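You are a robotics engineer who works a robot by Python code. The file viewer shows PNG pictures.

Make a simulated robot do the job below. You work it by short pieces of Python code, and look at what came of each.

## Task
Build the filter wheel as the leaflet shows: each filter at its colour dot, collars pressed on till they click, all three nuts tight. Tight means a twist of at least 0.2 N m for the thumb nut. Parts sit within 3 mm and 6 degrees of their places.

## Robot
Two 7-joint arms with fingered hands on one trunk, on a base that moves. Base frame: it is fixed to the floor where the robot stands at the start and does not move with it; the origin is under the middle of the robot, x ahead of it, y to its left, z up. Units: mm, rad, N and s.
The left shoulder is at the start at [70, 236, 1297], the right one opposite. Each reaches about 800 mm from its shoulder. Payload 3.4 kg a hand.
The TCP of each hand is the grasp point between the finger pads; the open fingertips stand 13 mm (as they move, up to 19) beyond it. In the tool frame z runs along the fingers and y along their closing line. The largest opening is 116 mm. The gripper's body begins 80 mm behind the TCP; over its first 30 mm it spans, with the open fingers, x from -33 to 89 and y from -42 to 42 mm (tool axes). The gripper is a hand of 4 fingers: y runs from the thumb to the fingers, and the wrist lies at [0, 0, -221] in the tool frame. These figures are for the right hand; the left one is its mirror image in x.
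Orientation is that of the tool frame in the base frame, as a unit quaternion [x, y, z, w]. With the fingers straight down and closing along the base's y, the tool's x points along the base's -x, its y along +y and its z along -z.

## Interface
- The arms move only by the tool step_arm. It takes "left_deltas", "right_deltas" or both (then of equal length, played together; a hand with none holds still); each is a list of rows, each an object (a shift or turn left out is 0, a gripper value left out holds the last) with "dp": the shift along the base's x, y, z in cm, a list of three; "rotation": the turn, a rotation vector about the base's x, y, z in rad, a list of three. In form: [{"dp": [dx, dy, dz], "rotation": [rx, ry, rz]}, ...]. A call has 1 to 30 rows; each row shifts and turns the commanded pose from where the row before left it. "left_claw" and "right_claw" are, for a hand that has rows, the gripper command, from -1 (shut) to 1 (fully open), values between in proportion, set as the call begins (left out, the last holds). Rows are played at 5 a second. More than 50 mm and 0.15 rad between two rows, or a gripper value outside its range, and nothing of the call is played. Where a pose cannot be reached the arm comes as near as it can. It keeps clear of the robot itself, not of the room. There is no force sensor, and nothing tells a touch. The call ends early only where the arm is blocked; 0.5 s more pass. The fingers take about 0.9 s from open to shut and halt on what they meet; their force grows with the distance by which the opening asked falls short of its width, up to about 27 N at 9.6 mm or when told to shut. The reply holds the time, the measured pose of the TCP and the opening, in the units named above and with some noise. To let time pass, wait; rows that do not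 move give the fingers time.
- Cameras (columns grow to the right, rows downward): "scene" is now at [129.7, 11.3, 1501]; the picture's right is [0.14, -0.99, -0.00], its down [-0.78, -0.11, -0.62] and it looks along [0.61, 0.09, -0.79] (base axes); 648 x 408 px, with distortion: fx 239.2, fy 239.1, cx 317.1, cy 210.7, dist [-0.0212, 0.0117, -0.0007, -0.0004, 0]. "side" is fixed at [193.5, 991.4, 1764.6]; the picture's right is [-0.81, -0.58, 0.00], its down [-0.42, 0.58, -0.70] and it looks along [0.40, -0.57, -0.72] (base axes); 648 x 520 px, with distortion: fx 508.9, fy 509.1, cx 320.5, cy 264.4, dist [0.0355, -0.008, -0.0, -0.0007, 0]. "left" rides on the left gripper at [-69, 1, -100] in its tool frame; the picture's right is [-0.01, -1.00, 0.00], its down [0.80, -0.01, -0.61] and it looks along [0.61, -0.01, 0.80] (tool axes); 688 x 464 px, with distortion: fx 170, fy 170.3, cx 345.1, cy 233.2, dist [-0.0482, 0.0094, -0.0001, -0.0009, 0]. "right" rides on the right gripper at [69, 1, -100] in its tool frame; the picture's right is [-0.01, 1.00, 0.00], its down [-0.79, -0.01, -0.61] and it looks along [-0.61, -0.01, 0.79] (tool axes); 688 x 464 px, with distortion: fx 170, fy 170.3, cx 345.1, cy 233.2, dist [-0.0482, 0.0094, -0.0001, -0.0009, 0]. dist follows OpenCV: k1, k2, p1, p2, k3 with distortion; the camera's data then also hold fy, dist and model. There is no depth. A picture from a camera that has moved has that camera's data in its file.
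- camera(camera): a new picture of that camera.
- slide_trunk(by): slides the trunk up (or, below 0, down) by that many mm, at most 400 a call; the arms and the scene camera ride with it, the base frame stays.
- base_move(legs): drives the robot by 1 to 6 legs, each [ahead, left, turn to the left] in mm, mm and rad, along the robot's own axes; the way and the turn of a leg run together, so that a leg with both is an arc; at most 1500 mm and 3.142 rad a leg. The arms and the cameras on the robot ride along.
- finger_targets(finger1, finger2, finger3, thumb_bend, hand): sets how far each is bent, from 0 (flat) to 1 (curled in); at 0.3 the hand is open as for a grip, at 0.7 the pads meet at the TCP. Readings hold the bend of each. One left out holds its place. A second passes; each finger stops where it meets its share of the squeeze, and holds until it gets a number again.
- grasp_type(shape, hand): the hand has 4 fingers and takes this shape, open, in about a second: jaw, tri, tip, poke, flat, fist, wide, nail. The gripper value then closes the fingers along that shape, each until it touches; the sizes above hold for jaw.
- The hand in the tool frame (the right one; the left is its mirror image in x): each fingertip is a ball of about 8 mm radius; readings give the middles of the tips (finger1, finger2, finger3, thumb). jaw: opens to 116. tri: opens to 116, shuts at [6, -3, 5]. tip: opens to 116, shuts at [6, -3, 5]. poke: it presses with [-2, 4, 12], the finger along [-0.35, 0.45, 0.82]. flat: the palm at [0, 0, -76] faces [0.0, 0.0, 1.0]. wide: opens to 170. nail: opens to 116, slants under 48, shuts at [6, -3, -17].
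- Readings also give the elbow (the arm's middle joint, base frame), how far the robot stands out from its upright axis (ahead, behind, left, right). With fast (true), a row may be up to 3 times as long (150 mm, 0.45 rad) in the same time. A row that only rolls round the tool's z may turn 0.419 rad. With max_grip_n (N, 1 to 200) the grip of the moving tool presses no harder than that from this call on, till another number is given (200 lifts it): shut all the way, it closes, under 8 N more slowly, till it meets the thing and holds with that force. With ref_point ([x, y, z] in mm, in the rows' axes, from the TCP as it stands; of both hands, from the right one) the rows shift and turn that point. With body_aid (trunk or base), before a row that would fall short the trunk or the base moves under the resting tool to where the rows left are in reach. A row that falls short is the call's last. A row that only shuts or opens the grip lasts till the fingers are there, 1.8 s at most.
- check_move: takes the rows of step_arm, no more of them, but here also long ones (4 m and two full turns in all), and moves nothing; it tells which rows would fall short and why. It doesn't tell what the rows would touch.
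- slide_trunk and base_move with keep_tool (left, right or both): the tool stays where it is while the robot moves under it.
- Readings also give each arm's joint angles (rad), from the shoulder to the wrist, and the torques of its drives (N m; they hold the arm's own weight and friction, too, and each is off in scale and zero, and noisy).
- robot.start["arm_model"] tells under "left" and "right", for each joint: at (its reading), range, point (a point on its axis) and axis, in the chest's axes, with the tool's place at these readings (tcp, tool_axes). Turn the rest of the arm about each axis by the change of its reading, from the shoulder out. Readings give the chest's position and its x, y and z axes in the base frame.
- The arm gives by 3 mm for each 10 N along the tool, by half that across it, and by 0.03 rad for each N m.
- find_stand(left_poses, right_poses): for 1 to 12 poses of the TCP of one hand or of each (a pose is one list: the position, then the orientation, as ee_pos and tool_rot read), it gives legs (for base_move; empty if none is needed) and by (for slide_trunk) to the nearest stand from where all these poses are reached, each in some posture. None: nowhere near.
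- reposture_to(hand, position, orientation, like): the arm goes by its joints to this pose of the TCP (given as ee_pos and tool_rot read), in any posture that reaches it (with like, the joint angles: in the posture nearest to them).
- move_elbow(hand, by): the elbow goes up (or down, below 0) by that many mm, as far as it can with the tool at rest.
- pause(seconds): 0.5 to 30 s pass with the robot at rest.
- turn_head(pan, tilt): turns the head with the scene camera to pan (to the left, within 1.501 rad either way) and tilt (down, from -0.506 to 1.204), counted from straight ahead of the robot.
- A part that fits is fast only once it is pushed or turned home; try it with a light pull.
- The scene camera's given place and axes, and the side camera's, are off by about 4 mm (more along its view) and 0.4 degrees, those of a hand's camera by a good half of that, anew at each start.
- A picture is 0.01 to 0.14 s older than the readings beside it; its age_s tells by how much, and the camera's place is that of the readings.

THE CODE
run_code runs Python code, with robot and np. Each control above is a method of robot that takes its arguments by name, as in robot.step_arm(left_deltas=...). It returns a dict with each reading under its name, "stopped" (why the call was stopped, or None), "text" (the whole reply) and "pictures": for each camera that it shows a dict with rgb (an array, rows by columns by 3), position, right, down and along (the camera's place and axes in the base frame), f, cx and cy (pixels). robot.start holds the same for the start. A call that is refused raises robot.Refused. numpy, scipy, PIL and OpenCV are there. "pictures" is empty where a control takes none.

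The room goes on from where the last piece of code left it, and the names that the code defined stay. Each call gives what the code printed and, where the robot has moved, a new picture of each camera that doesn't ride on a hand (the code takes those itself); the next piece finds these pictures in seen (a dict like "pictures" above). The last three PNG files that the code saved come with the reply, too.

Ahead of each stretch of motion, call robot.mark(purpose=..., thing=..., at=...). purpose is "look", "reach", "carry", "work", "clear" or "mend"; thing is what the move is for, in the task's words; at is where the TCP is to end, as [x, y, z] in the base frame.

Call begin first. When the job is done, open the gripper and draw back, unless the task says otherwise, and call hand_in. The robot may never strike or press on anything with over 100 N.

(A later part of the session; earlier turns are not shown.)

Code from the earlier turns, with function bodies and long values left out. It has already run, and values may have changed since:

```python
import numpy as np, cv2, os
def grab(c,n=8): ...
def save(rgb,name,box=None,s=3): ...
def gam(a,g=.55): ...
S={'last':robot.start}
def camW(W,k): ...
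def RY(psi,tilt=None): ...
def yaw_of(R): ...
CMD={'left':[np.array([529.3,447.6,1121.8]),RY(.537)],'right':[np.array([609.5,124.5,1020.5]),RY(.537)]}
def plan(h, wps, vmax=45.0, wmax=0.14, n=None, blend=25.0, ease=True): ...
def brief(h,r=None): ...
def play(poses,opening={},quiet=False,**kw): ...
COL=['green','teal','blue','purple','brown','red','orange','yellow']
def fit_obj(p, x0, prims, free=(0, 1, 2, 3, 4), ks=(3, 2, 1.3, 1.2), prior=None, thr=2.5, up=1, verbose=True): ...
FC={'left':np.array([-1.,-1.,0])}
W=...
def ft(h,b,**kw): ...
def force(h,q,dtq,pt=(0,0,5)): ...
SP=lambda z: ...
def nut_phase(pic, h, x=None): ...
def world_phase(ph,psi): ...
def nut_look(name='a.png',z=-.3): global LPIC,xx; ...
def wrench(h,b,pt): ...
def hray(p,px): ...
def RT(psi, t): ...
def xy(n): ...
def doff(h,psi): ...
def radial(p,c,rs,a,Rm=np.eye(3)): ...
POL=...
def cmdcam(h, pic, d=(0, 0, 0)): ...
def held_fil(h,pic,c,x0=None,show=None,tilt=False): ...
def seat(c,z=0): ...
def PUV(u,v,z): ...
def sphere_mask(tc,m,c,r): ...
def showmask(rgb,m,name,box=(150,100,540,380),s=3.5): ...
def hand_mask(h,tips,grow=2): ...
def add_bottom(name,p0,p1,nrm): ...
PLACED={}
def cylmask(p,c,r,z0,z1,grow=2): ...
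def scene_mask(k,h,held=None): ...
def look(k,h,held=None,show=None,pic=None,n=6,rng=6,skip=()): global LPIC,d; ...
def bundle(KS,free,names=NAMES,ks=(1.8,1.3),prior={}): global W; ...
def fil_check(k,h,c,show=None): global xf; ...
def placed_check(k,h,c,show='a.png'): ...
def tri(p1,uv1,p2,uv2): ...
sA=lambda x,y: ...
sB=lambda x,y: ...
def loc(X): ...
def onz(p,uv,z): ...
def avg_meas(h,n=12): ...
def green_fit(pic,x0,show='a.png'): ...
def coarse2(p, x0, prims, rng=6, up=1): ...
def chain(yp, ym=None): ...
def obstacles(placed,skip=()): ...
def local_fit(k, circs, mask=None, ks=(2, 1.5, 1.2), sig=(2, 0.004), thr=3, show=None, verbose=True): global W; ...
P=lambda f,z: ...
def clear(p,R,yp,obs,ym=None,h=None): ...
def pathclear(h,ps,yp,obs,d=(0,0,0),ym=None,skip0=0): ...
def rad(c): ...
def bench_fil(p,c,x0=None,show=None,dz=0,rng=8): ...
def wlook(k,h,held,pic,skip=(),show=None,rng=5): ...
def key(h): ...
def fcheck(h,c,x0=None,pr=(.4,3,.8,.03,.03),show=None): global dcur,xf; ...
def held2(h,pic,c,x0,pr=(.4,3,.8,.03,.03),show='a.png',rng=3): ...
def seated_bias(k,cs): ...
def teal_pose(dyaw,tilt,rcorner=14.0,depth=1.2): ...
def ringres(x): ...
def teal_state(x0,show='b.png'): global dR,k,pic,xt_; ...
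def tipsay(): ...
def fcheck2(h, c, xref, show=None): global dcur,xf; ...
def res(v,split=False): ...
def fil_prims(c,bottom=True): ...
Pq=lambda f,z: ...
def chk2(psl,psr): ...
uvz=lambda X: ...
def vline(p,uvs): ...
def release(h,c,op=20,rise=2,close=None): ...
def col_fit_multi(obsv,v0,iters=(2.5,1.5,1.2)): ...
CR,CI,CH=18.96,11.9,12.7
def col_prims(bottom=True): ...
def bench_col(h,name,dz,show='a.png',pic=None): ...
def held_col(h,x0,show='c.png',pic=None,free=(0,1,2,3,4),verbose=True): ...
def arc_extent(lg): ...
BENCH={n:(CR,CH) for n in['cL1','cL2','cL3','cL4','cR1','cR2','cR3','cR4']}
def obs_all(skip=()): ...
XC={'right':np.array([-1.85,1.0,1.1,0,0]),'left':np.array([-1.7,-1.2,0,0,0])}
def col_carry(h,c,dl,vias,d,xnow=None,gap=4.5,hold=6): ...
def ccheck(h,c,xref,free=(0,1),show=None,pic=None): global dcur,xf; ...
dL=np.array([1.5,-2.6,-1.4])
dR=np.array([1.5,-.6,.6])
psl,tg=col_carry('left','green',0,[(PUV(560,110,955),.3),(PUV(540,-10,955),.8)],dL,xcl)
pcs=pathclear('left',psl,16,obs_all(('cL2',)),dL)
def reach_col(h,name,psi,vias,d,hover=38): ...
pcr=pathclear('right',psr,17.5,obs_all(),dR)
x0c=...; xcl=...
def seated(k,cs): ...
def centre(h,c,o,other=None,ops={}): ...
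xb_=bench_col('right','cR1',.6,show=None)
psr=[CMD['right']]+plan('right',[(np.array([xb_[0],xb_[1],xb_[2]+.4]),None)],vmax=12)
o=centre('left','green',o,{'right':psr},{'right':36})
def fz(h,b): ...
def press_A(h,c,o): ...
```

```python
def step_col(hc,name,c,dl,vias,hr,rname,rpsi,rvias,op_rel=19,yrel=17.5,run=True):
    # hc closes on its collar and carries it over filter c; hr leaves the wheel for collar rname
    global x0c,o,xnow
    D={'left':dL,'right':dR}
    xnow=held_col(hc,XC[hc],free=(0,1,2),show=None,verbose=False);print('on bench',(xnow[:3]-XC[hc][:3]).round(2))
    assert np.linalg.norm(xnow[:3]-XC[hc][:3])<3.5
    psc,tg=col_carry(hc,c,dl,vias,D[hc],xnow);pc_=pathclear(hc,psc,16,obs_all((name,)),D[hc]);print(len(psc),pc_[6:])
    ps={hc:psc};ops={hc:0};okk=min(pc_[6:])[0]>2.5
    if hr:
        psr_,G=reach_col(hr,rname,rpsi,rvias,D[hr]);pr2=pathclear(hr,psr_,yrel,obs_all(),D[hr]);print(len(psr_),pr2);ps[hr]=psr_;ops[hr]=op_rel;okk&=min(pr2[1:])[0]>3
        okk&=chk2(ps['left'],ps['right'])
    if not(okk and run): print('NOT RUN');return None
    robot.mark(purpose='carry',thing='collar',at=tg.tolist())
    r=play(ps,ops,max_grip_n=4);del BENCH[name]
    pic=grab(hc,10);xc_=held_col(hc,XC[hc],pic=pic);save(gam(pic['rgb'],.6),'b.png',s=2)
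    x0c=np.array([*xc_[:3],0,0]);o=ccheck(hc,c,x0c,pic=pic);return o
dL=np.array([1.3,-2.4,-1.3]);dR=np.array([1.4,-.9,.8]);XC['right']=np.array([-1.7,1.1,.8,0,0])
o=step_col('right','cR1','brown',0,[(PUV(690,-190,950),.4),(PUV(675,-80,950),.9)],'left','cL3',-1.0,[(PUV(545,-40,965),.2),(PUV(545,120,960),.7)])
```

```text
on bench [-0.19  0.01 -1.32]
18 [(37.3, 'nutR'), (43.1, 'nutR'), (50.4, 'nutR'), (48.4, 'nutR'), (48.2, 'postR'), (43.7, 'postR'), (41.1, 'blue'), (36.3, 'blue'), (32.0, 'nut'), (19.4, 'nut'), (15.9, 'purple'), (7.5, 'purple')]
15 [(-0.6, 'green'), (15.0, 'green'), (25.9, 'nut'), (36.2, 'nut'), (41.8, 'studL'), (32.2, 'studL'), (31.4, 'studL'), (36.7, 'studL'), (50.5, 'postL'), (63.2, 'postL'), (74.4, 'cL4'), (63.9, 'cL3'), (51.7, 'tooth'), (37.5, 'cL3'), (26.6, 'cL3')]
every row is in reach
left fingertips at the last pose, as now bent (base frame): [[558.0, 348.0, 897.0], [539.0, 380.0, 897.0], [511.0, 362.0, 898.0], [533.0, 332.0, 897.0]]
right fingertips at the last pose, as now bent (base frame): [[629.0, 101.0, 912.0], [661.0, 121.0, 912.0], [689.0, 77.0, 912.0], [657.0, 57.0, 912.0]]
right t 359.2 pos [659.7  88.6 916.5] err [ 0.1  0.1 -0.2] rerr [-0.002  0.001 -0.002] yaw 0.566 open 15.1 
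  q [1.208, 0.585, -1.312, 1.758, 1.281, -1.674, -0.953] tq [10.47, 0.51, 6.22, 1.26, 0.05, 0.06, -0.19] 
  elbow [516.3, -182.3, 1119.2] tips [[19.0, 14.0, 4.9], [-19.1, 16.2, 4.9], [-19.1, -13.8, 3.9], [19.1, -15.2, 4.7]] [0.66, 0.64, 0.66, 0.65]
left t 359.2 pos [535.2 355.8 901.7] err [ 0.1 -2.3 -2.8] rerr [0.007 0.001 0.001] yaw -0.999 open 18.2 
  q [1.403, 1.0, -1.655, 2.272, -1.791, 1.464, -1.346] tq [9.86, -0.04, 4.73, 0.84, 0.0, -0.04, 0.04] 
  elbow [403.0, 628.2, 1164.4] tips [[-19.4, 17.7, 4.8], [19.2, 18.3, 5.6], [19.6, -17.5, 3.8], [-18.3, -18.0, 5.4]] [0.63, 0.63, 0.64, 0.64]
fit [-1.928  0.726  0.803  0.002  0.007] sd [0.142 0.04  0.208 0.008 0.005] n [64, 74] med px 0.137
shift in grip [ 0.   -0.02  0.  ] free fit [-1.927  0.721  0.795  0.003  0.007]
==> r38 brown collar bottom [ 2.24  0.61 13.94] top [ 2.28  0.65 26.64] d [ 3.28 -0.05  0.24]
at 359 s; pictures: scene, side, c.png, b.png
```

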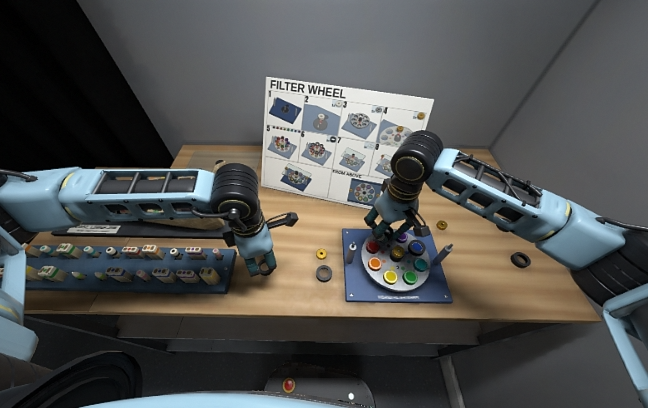

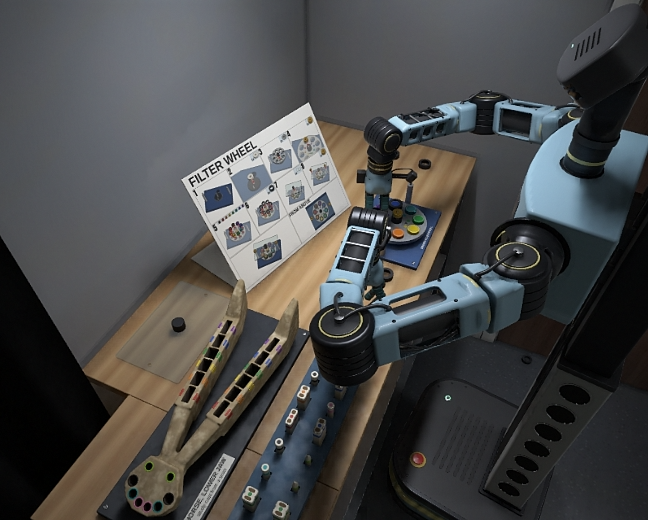

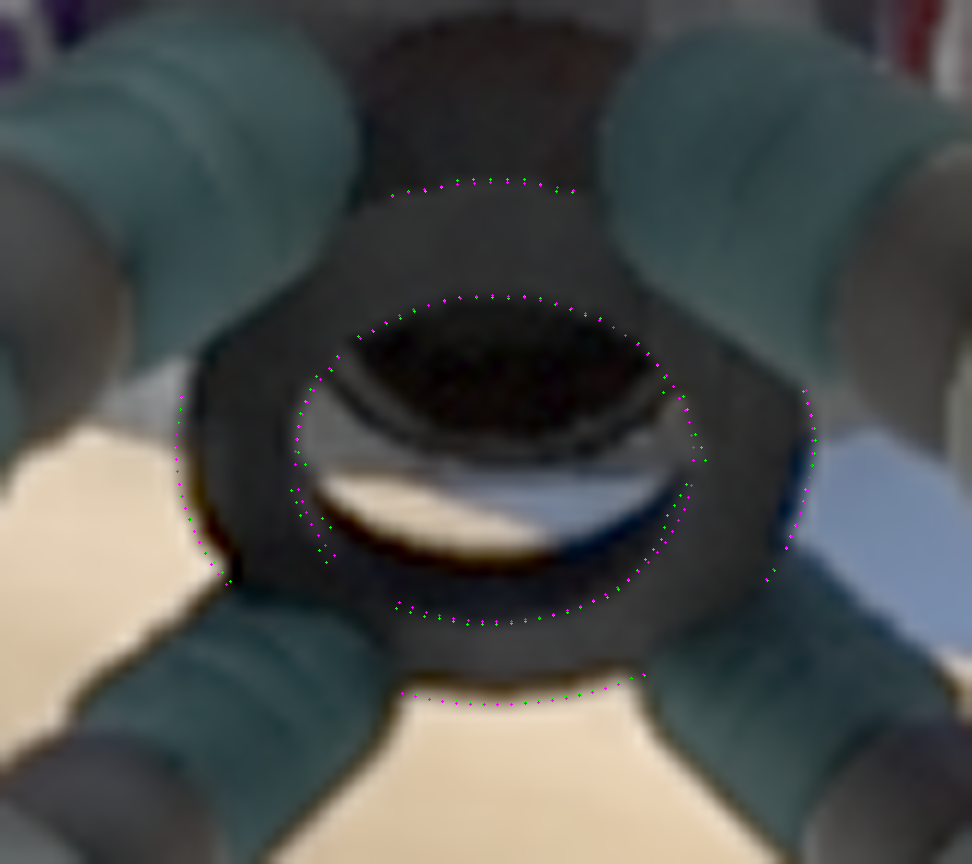

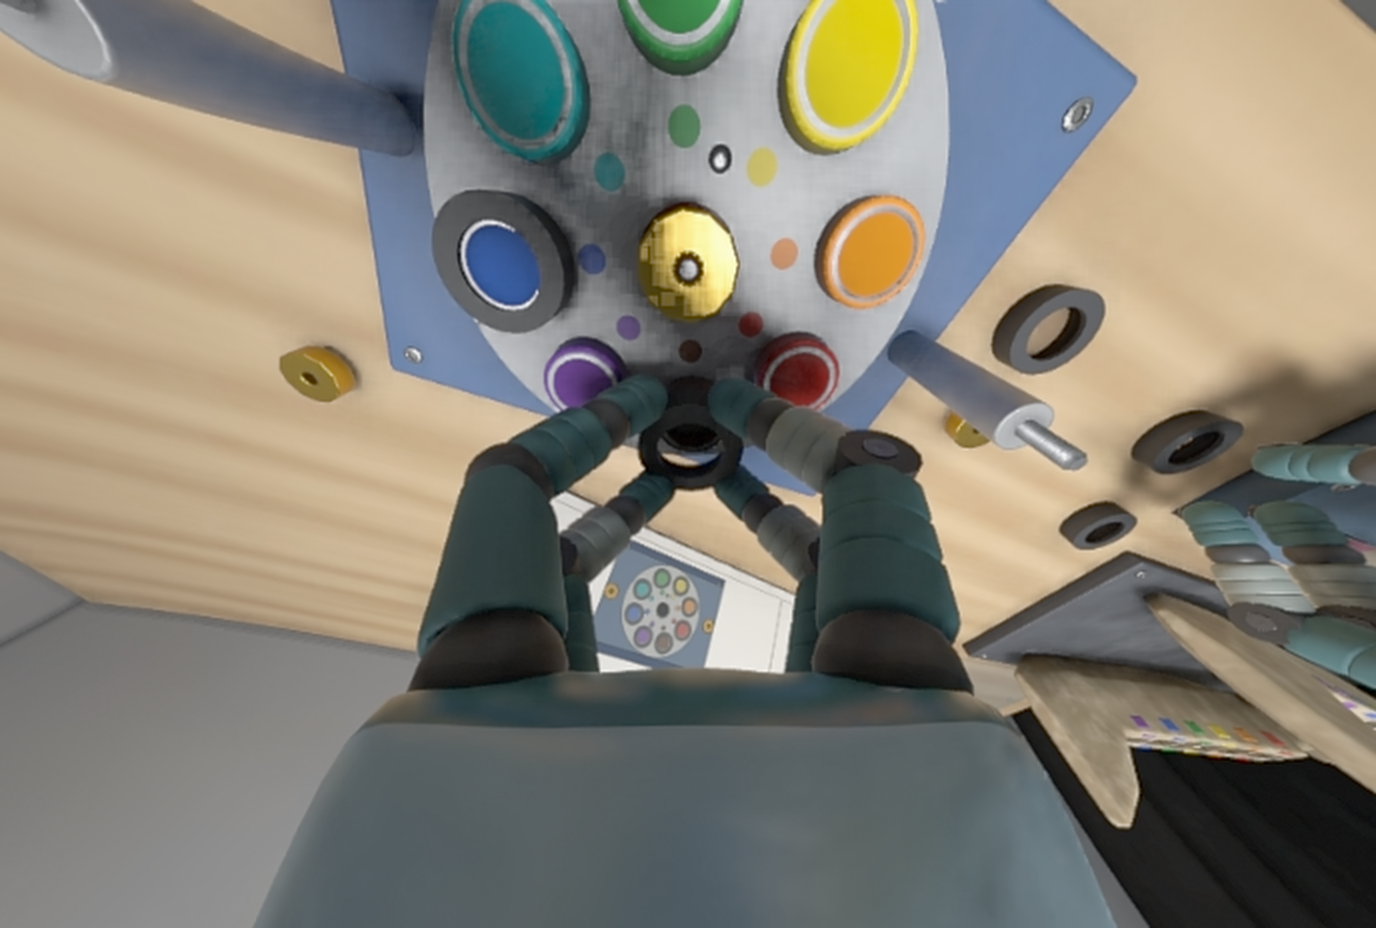

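```python
PLACED['green']='filter'
pc=grab('scene',10);ps_=grab('side',10);pl_=grab('left',8)
save(gam(pc['rgb'],.5),'a.png',box=(150,200,620,408),s=3.2);save(gam(ps_['rgb'],.45),'b.png',box=(380,250,648,520),s=4.5);save(gam(pl_['rgb'],.55),'c.png',s=2)
```

```text
at 359 s; pictures: a.png, b.png, c.png
```

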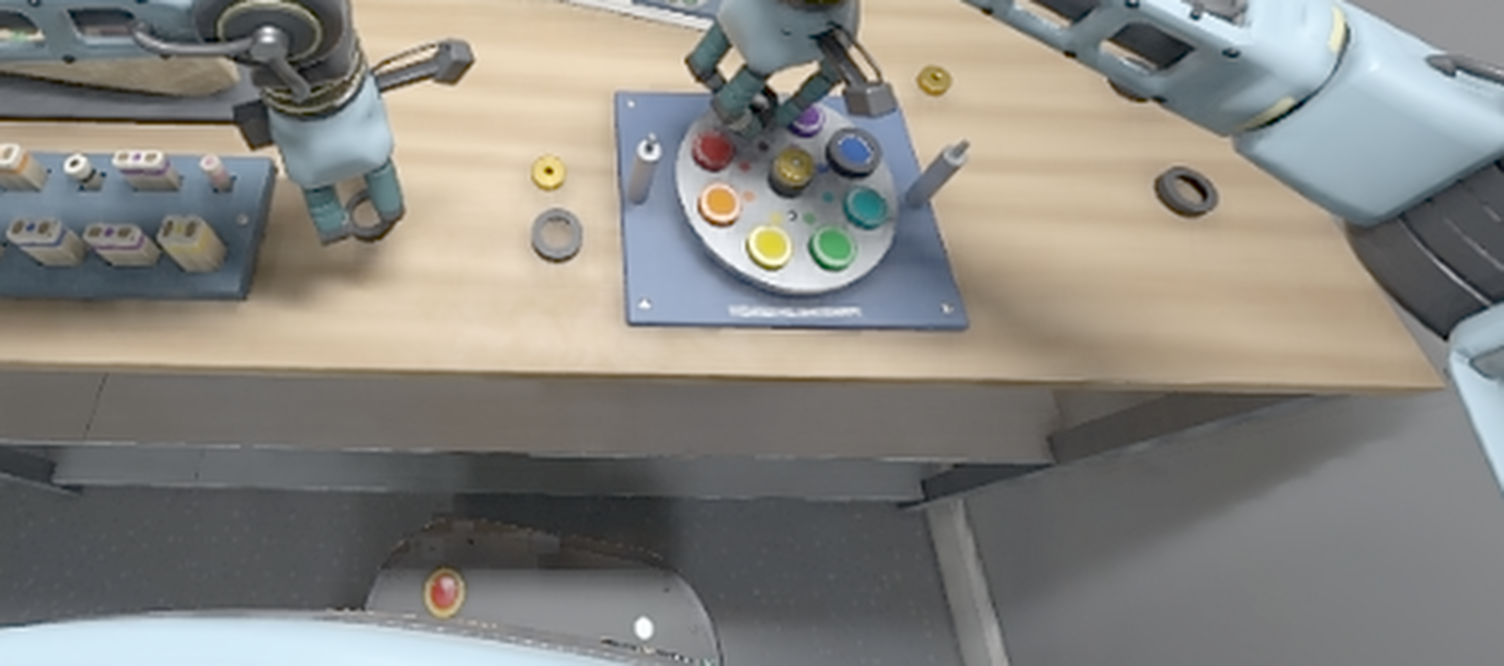

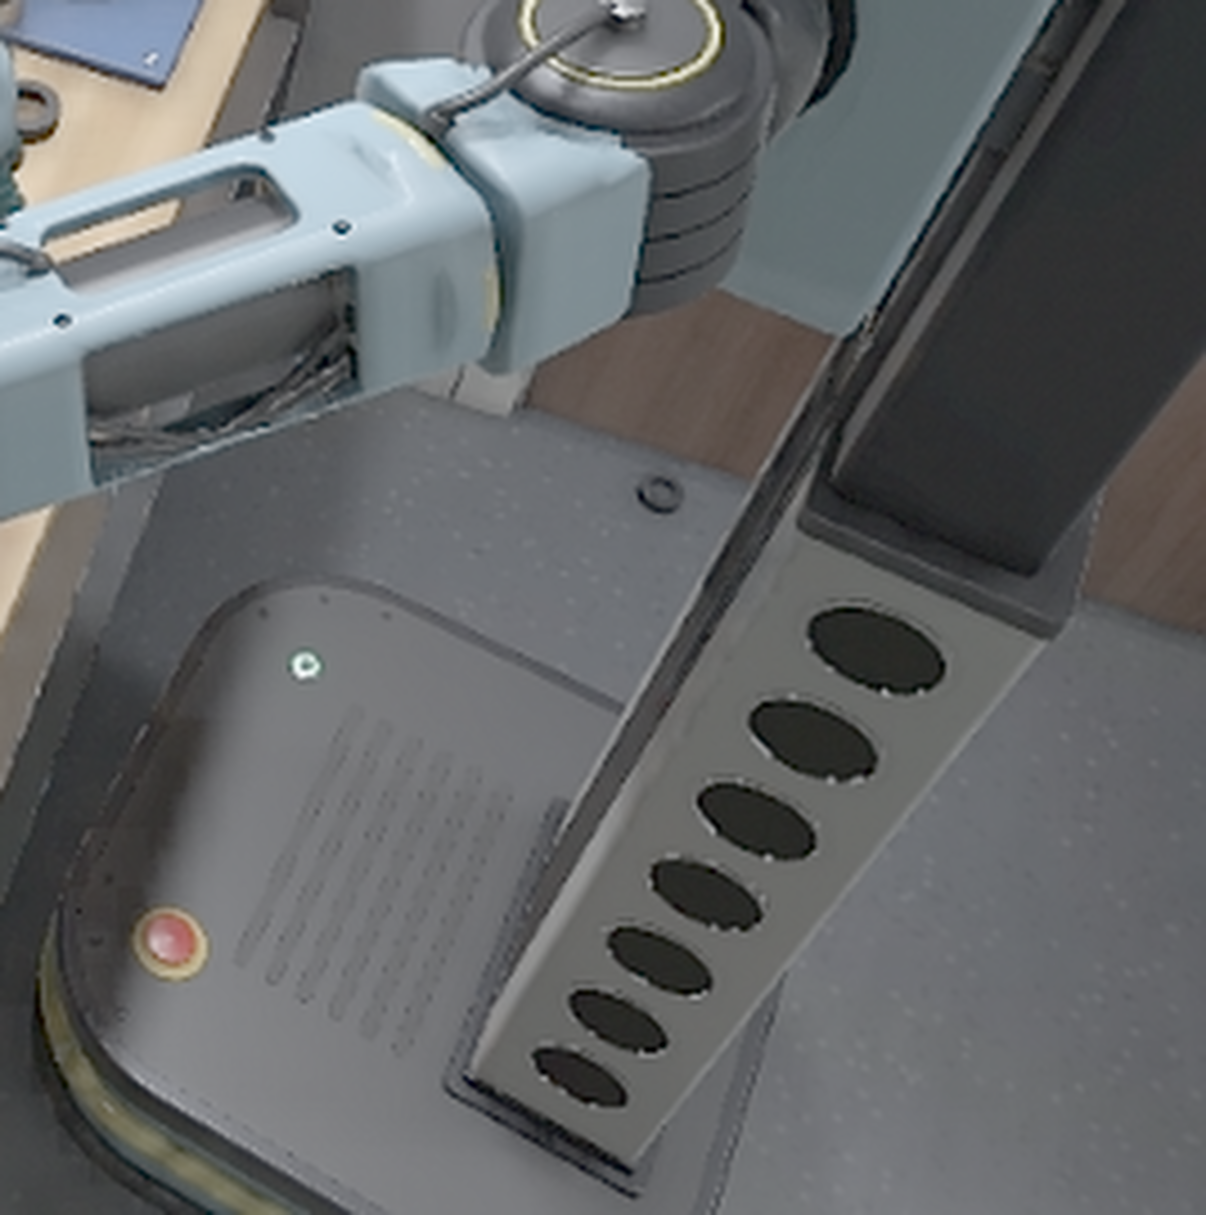

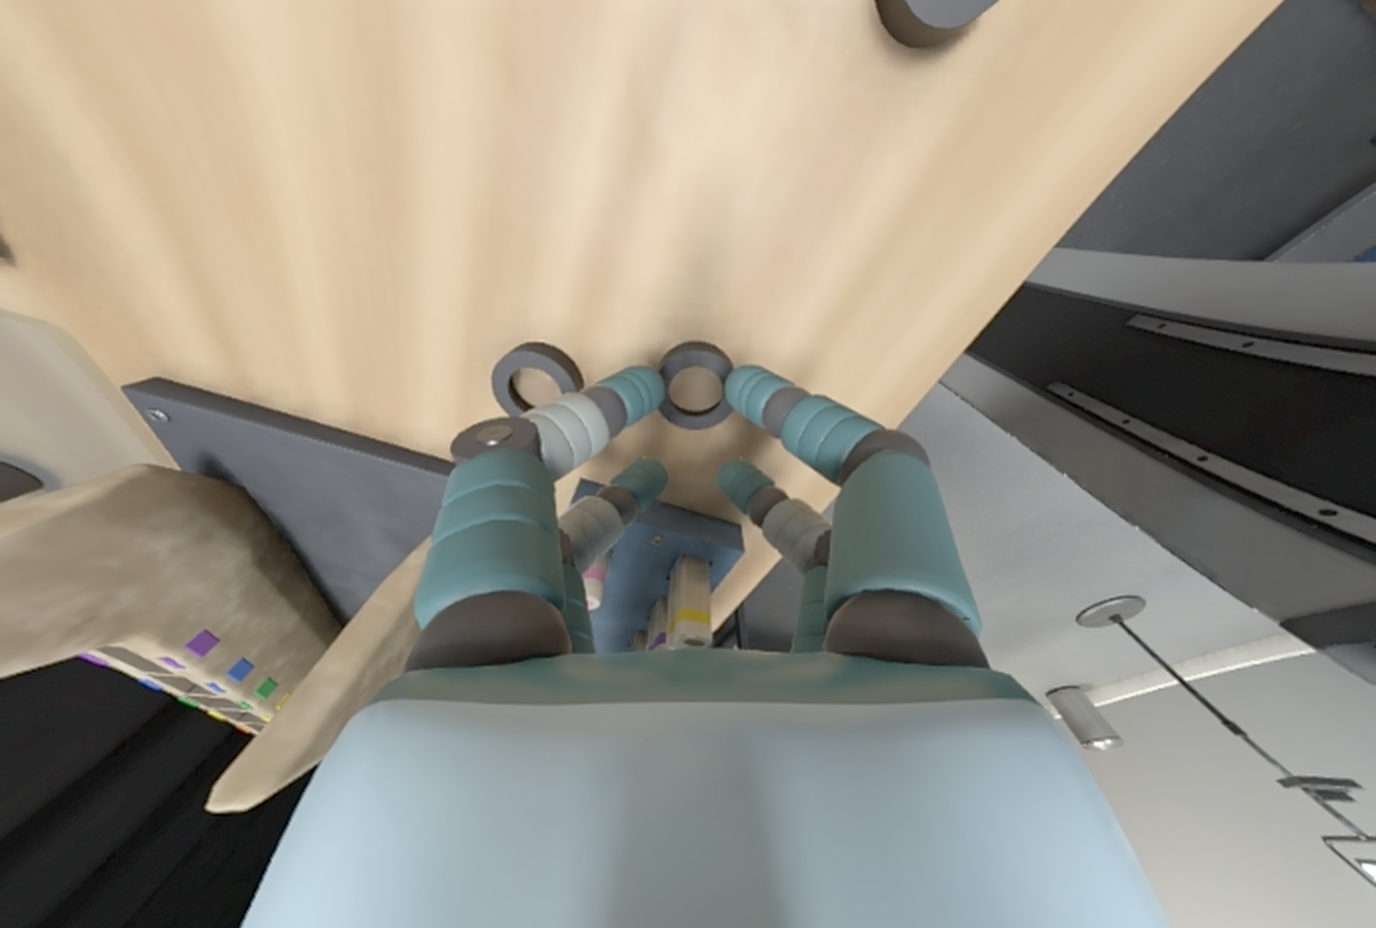

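```python
import inspect
robot.mark(purpose='carry',thing='collar',at=(CMD['right'][0]+[-2,-.5,-2.5]).tolist())
o=centre('right','brown',o)
```

```text
shift in grip [-0.   -0.01  0.  ] free fit [-1.91   0.731  0.774  0.001  0.007]
==> r39 brown collar bottom [-0.19  0.33 12.14] top [-0.17  0.36 24.84] d [2.74 0.16 0.88]
at 360 s; pictures: scene, side, a.png
```

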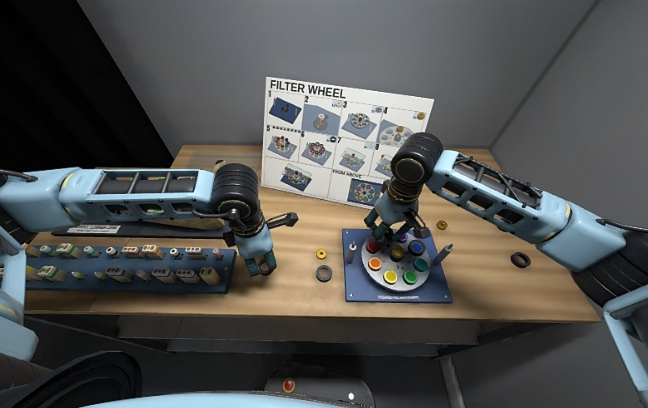

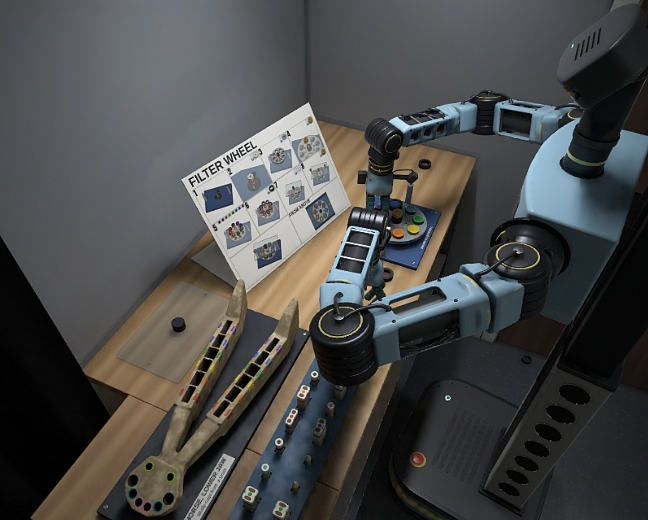

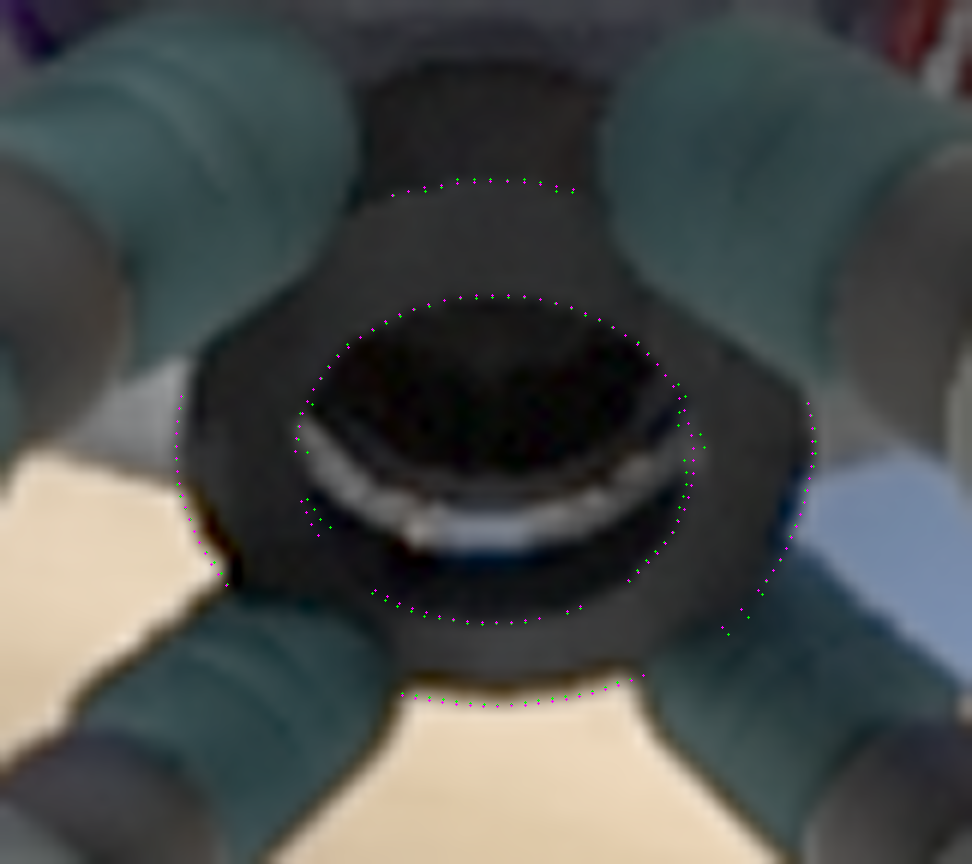

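```python
bR0=np.array(S['last']['right_joint torques'])
ok=press_A('right','brown',o);brief('right')
```

```text
half on: force [ 0.1 -0.1 -0.5]
shift in grip [ 0.   -0.02 -0.01] free fit [-1.762  0.731  0.517  0.005  0.011]
==> r40 brown collar bottom [0.03 0.14 5.68] top [ 0.06  0.17 18.38] d [2.85 0.19 1.04]
pressed: force [-0.6  0.4 -3.6]
shift in grip [ 0.   -0.09 -1.47] free fit [-1.536  0.679 -1.188  0.012 -0.002]
==> r41 brown collar bottom [ 0.21  0.14 -0.11] top [ 0.22  0.15 12.59] d [2.97 0.23 2.51]
pull: force [-0.7  0.1  5.6]
shift in grip [0.   0.08 1.89] free fit [-1.676  0.768  2.456 -0.009 -0.012]
==> r42 brown collar bottom [ 0.23  0.11 -0.14] top [ 0.25  0.12 12.56] d [ 3.09  0.06 -0.77]
LATCHED
right t 363.6 pos [658.3  87.5 904.7] err [ 0.5 -0.3 -0.8] rerr [ 0.     0.    -0.002] yaw 0.566 open 13.3 
  q [1.185, 0.59, -1.325, 1.759, 1.26, -1.653, -0.953] tq [12.43, -0.33, 7.6, 1.24, 0.07, -0.04, -0.14] 
  elbow [513.8, -184.5, 1113.5] tips [[19.0, 11.7, 4.6], [-20.0, 13.2, 3.0], [-19.3, -11.5, 3.7], [19.0, -13.3, 4.1]] [0.67, 0.67, 0.67, 0.66]
at 364 s; pictures: scene, side, a.png
```

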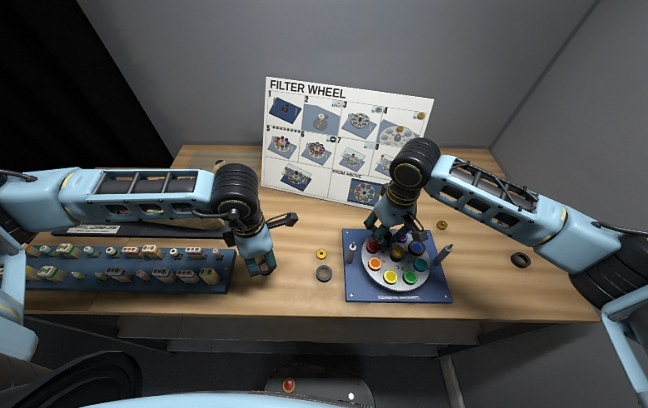

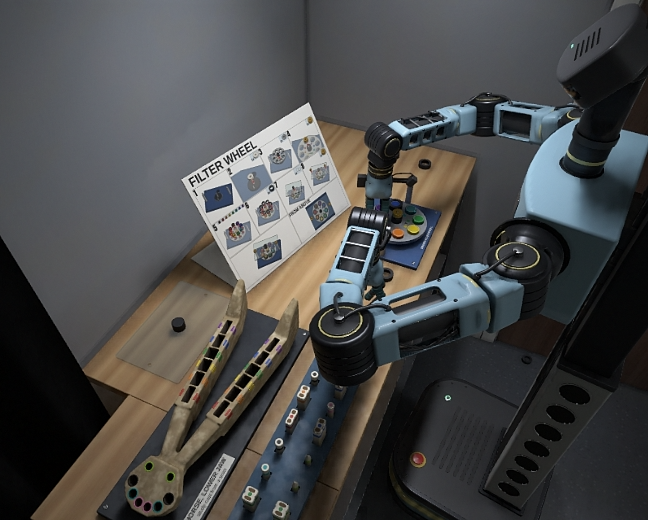

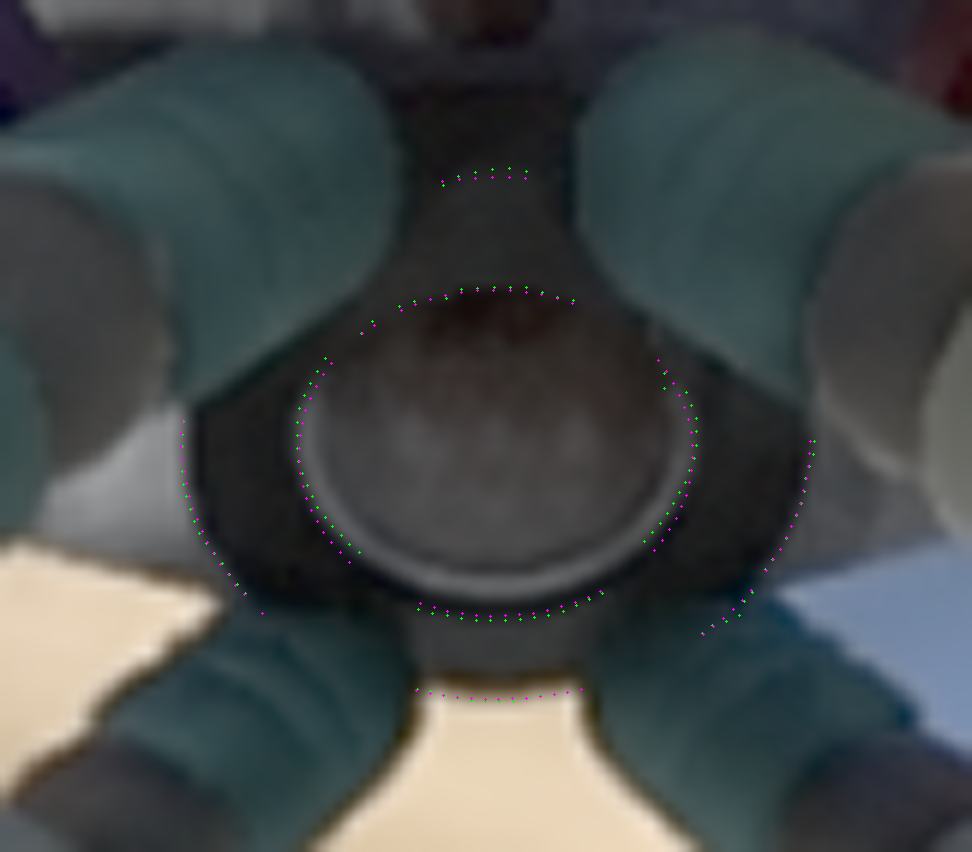

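```python
p0,Rc=CMD['right'];dR=np.array([2.9,.1,.6])
for y in(19,20,20.5,21.5):
    print(y,[pathclear('right',[(p0+[0,0,dz],Rc)],y,obs_all(),dR) for dz in(-2.5,-1.5,0)])
print({c:seat(c).round(1) for c in COL},{c:round(rad(c),2) for c in COL})
```

```text
19 [[(-3.8, 'red')], [(-3.3, 'red')], [(-2.2, 'red')]]
20 [[(-4.6, 'red')], [(-4.0, 'red')], [(-2.9, 'red')]]
20.5 [[(-5.0, 'red')], [(-4.3, 'red')], [(-3.4, 'red')]]
21.5 [[(-5.6, 'red')], [(-4.8, 'red')], [(-4.3, 'red')]]
{'green': array([565.5,  27. , 890.4]), 'teal': array([600.7,   2.5, 890.4]), 'blue': array([642.9,  10. , 890.4]), 'purple': array([667.4,  45.2, 890.4]), 'brown': array([659.9,  87.4, 890.4]), 'red': array([624.7, 111.9, 890.4]), 'orange': array([582.5, 104.4, 890.4]), 'yellow': array([558. ,  69.2, 890.4])} {'green': np.float64(-2.57), 'teal': np.float64(-1.79), 'blue': np.float64(-1.0), 'purple': np.float64(-0.22), 'brown': np.float64(0.57), 'red': np.float64(1.35), 'orange': np.float64(2.14), 'yellow': np.float64(2.93)}
at 364 s; pictures: none, as the robot has not moved
```

```python
robot.mark(purpose='clear',thing='collar',at=CMD['right'][0].tolist())
r=ft('right',None,finger1=.645,thumb_bend=.645,finger2=.565,finger3=.565)
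print(fz('right',bR0).round(1))
o=ccheck('right','brown',x0c,free=(0,1,2),show='a.png')
xl=bench_col('left','cL3',-1.3,show='b.png')
```

```text
right t 365.0 pos [656.6  89.1 906.1] err [-1.2  1.3  0.6] rerr [-0.002 -0.001 -0.002] yaw 0.566 open 18.1 
  q [1.187, 0.588, -1.323, 1.759, 1.262, -1.655, -0.953] tq [10.5, 0.27, 6.16, 1.14, 0.02, 0.06, -0.13] 
  elbow [514.4, -183.0, 1112.0] tips [[18.5, 15.7, 4.4], [-18.7, 16.9, 4.0], [-19.1, -15.9, 3.9], [19.1, -16.4, 3.9]] [0.64, 0.64, 0.65, 0.64]
[-0.3 -0.   0.6]
shift in grip [-2.34 -0.32  3.97] free fit [-4.471  0.344  5.862 -0.014 -0.057]
==> r43 brown collar bottom [ 2.41  1.21 -0.77] top [ 2.43  1.24 11.93] d [3.08 0.28 0.68]
fit [534.762 355.835 866.116   0.      0.   ] sd [0.038 0.034] n [70, 59, 34] med px 0.104
cL3 from cmd [ -0.32  -2.22 -38.4 ] from map [-1.62  0.18]
at 365 s; pictures: scene, side, a.png, b.png
```

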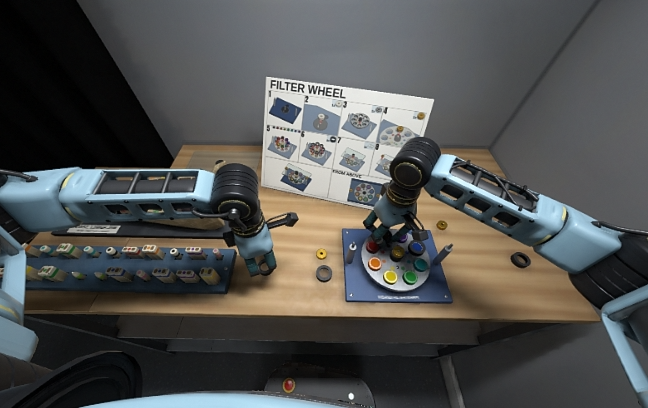

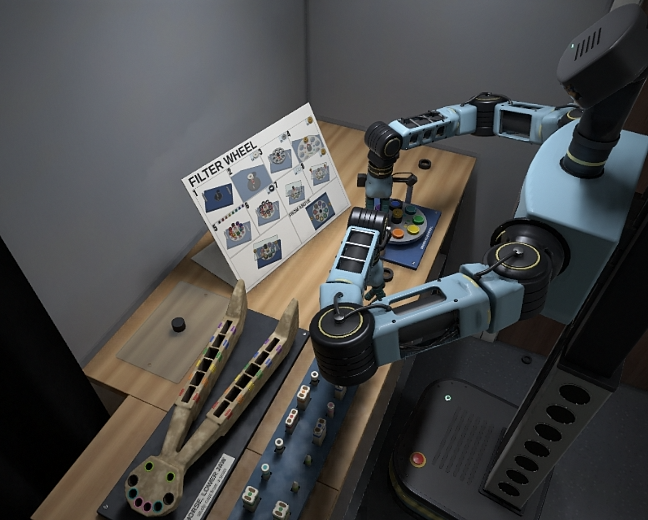

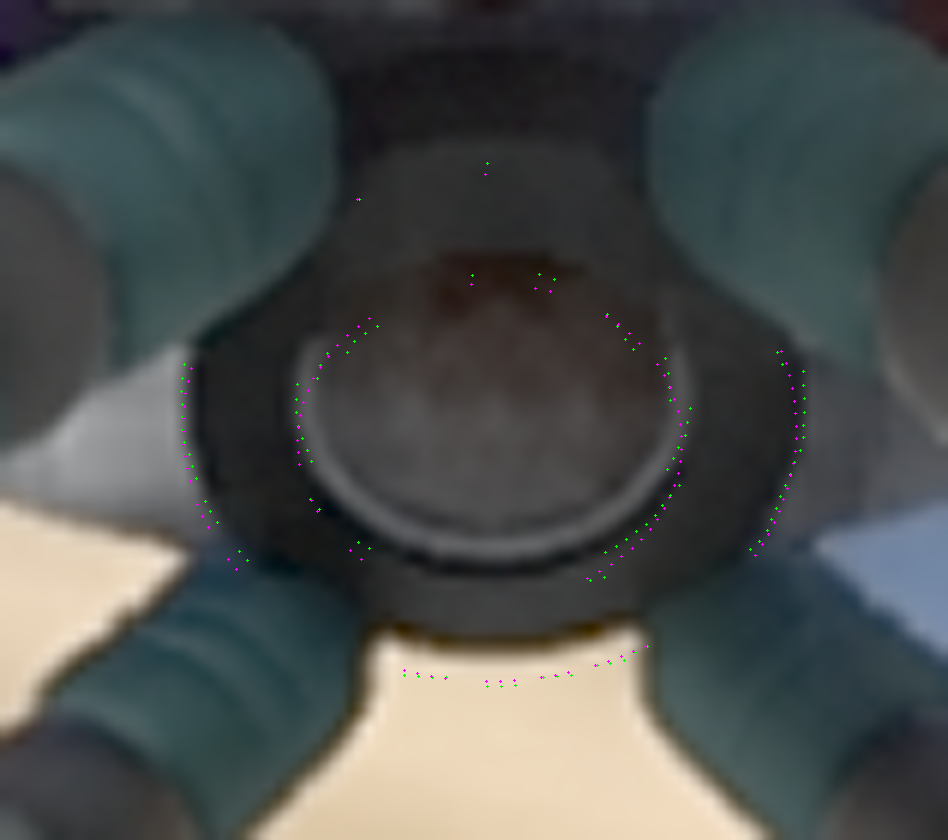

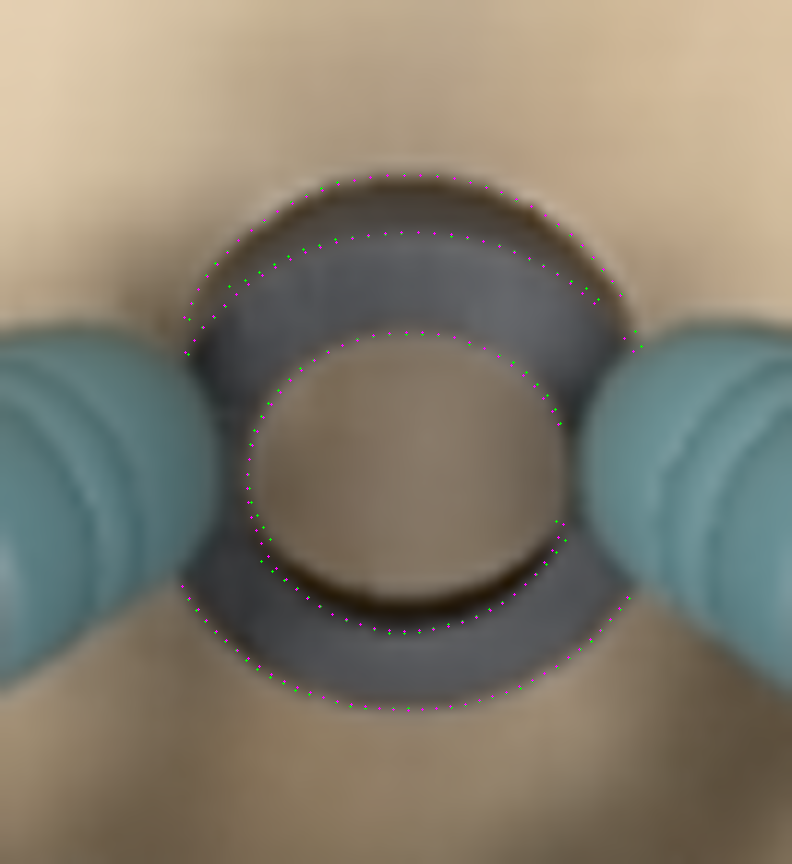

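```python
r=robot.camera(camera='right');print({k:v for k,v in r.items() if k not in('pictures',)})
pic=grab('right',8);save(gam(pic['rgb'],.6),'a.png',s=2)
```

```text
{'stopped': None, 'text': 'taken', 'taken': ''}
at 365 s; pictures: a.png
```

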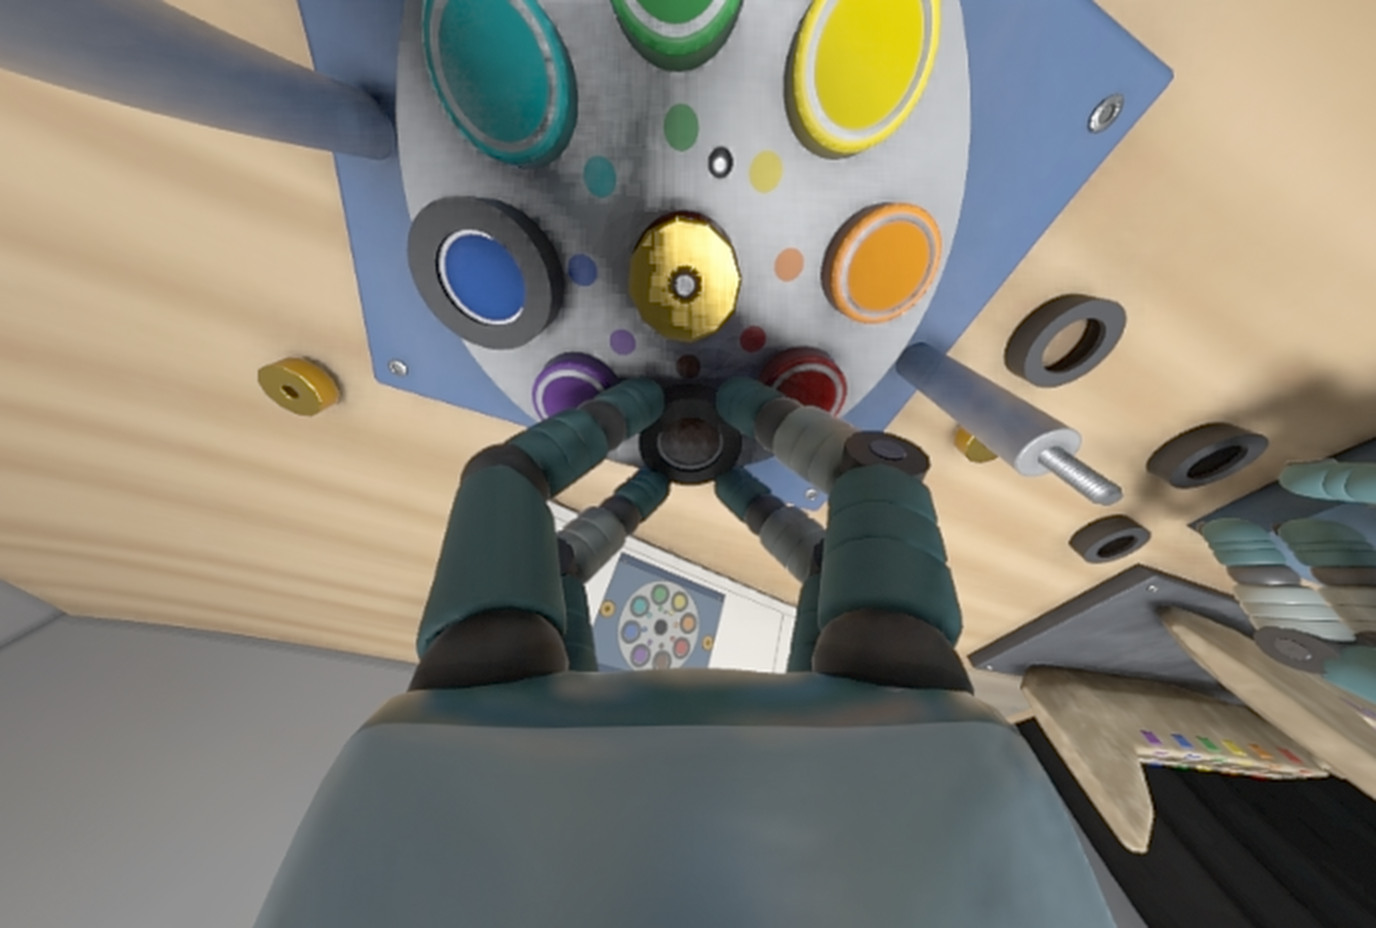

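```python
r=ft('right',None,finger2=.55,finger3=.55)
print(fz('right',bR0).round(1))
pic=grab('right',8);save(gam(pic['rgb'],.6)[150:330,250:440],'a.png',s=5)
```

```text
right t 366.5 pos [656.6  89.  906.2] err [-1.2  1.2  0.7] rerr [-0.002 -0.001 -0.002] yaw 0.566 open 18.2 
  q [1.187, 0.588, -1.323, 1.759, 1.262, -1.656, -0.953] tq [10.51, 0.21, 6.1, 1.14, 0.04, 0.1, -0.13] 
  elbow [514.4, -183.0, 1112.0] tips [[18.5, 15.7, 4.4], [-18.7, 24.7, 4.9], [-19.4, -23.7, 5.2], [18.6, -16.4, 4.9]] [0.64, 0.58, 0.59, 0.65]
[-0.2 -0.2  0.5]
at 366 s; pictures: scene, side, a.png
```

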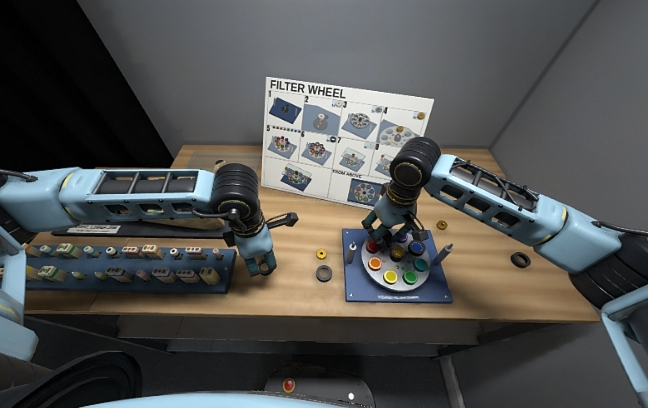

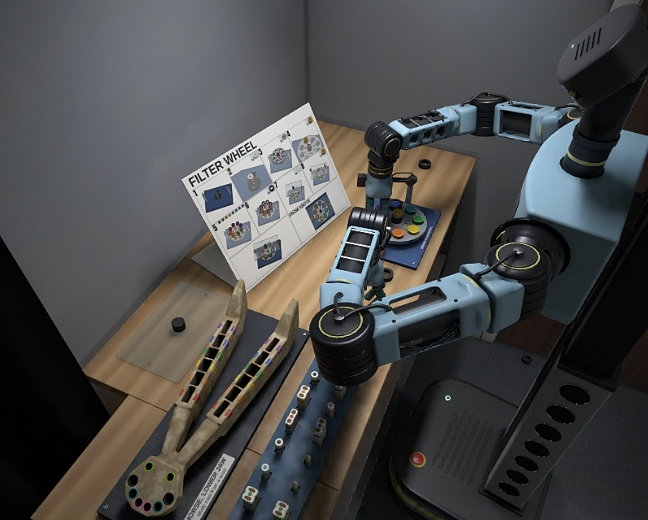

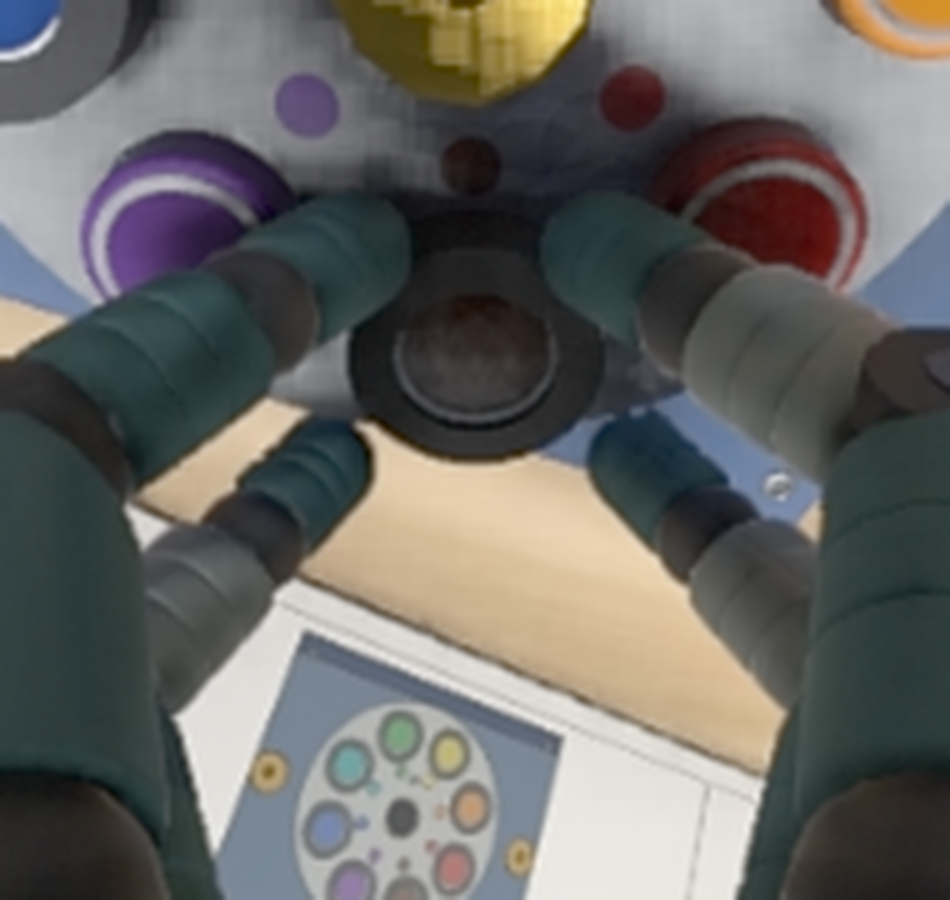

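```python
def leave_path(h,name,psi,vias,d,hover=38,inw=3.):
    p0,Rc=CMD[h];ex=Rc.apply([1 if h=='right' else -1,0,0])
    pre=[(p0+ex*inw*.7+[0,0,.7],Rc),(p0+ex*inw+[0,0,4],Rc),(p0+ex*inw+[0,0,11],Rc)]
    keep=CMD[h];CMD[h]=list(pre[-1]);ps,G=reach_col(h,name,psi,vias,d,hover);CMD[h]=keep
    return pre+ps,G
dR=np.array([2.5,0,.6])
psr,G=leave_path('right','cR2',-.22,[(np.array([690,40,1000.]),.25),(np.array([760,-150,1000.]),.8)],dR)
print(len(psr),pathclear('right',psr,17,obs_all(),dR))
pl0,Rl=CMD['left'];gl=xl[:3]+[0,0,.4];print(gl,pl0)
psl=plan('left',[(np.r_[gl[:2],gl[2]+18],Rl),(gl,Rl)],vmax=9,blend=5);psl=[(pl0,Rl)]*2+psl
print(len(psl),pathclear('left',psl,26,obs_all(('cL3',)),dL));print(chk2(psl,psr))
```

```text
17 [(-2.6, 'brown'), (-2.8, 'brown'), (-1.1, 'brown'), (7.9, 'brown'), (22.0, 'nut'), (44.8, 'nut'), (70.0, 'nut'), (66.3, 'studR'), (68.9, 'studR'), (74.3, 'studR'), (91.8, 'studR'), (116.7, 'studR'), (104.6, 'cR2'), (80.7, 'cR2'), (59.7, 'cR2'), (37.5, 'cR2'), (26.5, 'cR2')]
[534.76203313 355.83511671 866.51564093] [535.07816874 358.05205998 904.51564093]
8 [(37.1, 'cL1'), (37.1, 'cL1'), (34.4, 'cL1'), (29.1, 'cL1'), (24.8, 'cL1'), (20.4, 'cL1'), (17.2, 'cL1'), (16.0, 'cL1')]
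every row is in reach
left fingertips at the last pose, as now bent (base frame): [[560.0, 347.0, 859.0], [539.0, 379.0, 859.0], [510.0, 360.0, 860.0], [530.0, 327.0, 859.0]]
right fingertips at the last pose, as now bent (base frame): [[774.0, -224.0, 899.0], [812.0, -224.0, 898.0], [802.0, -272.0, 898.0], [766.0, -256.0, 898.0]]
True
at 366 s; pictures: scene, side
```

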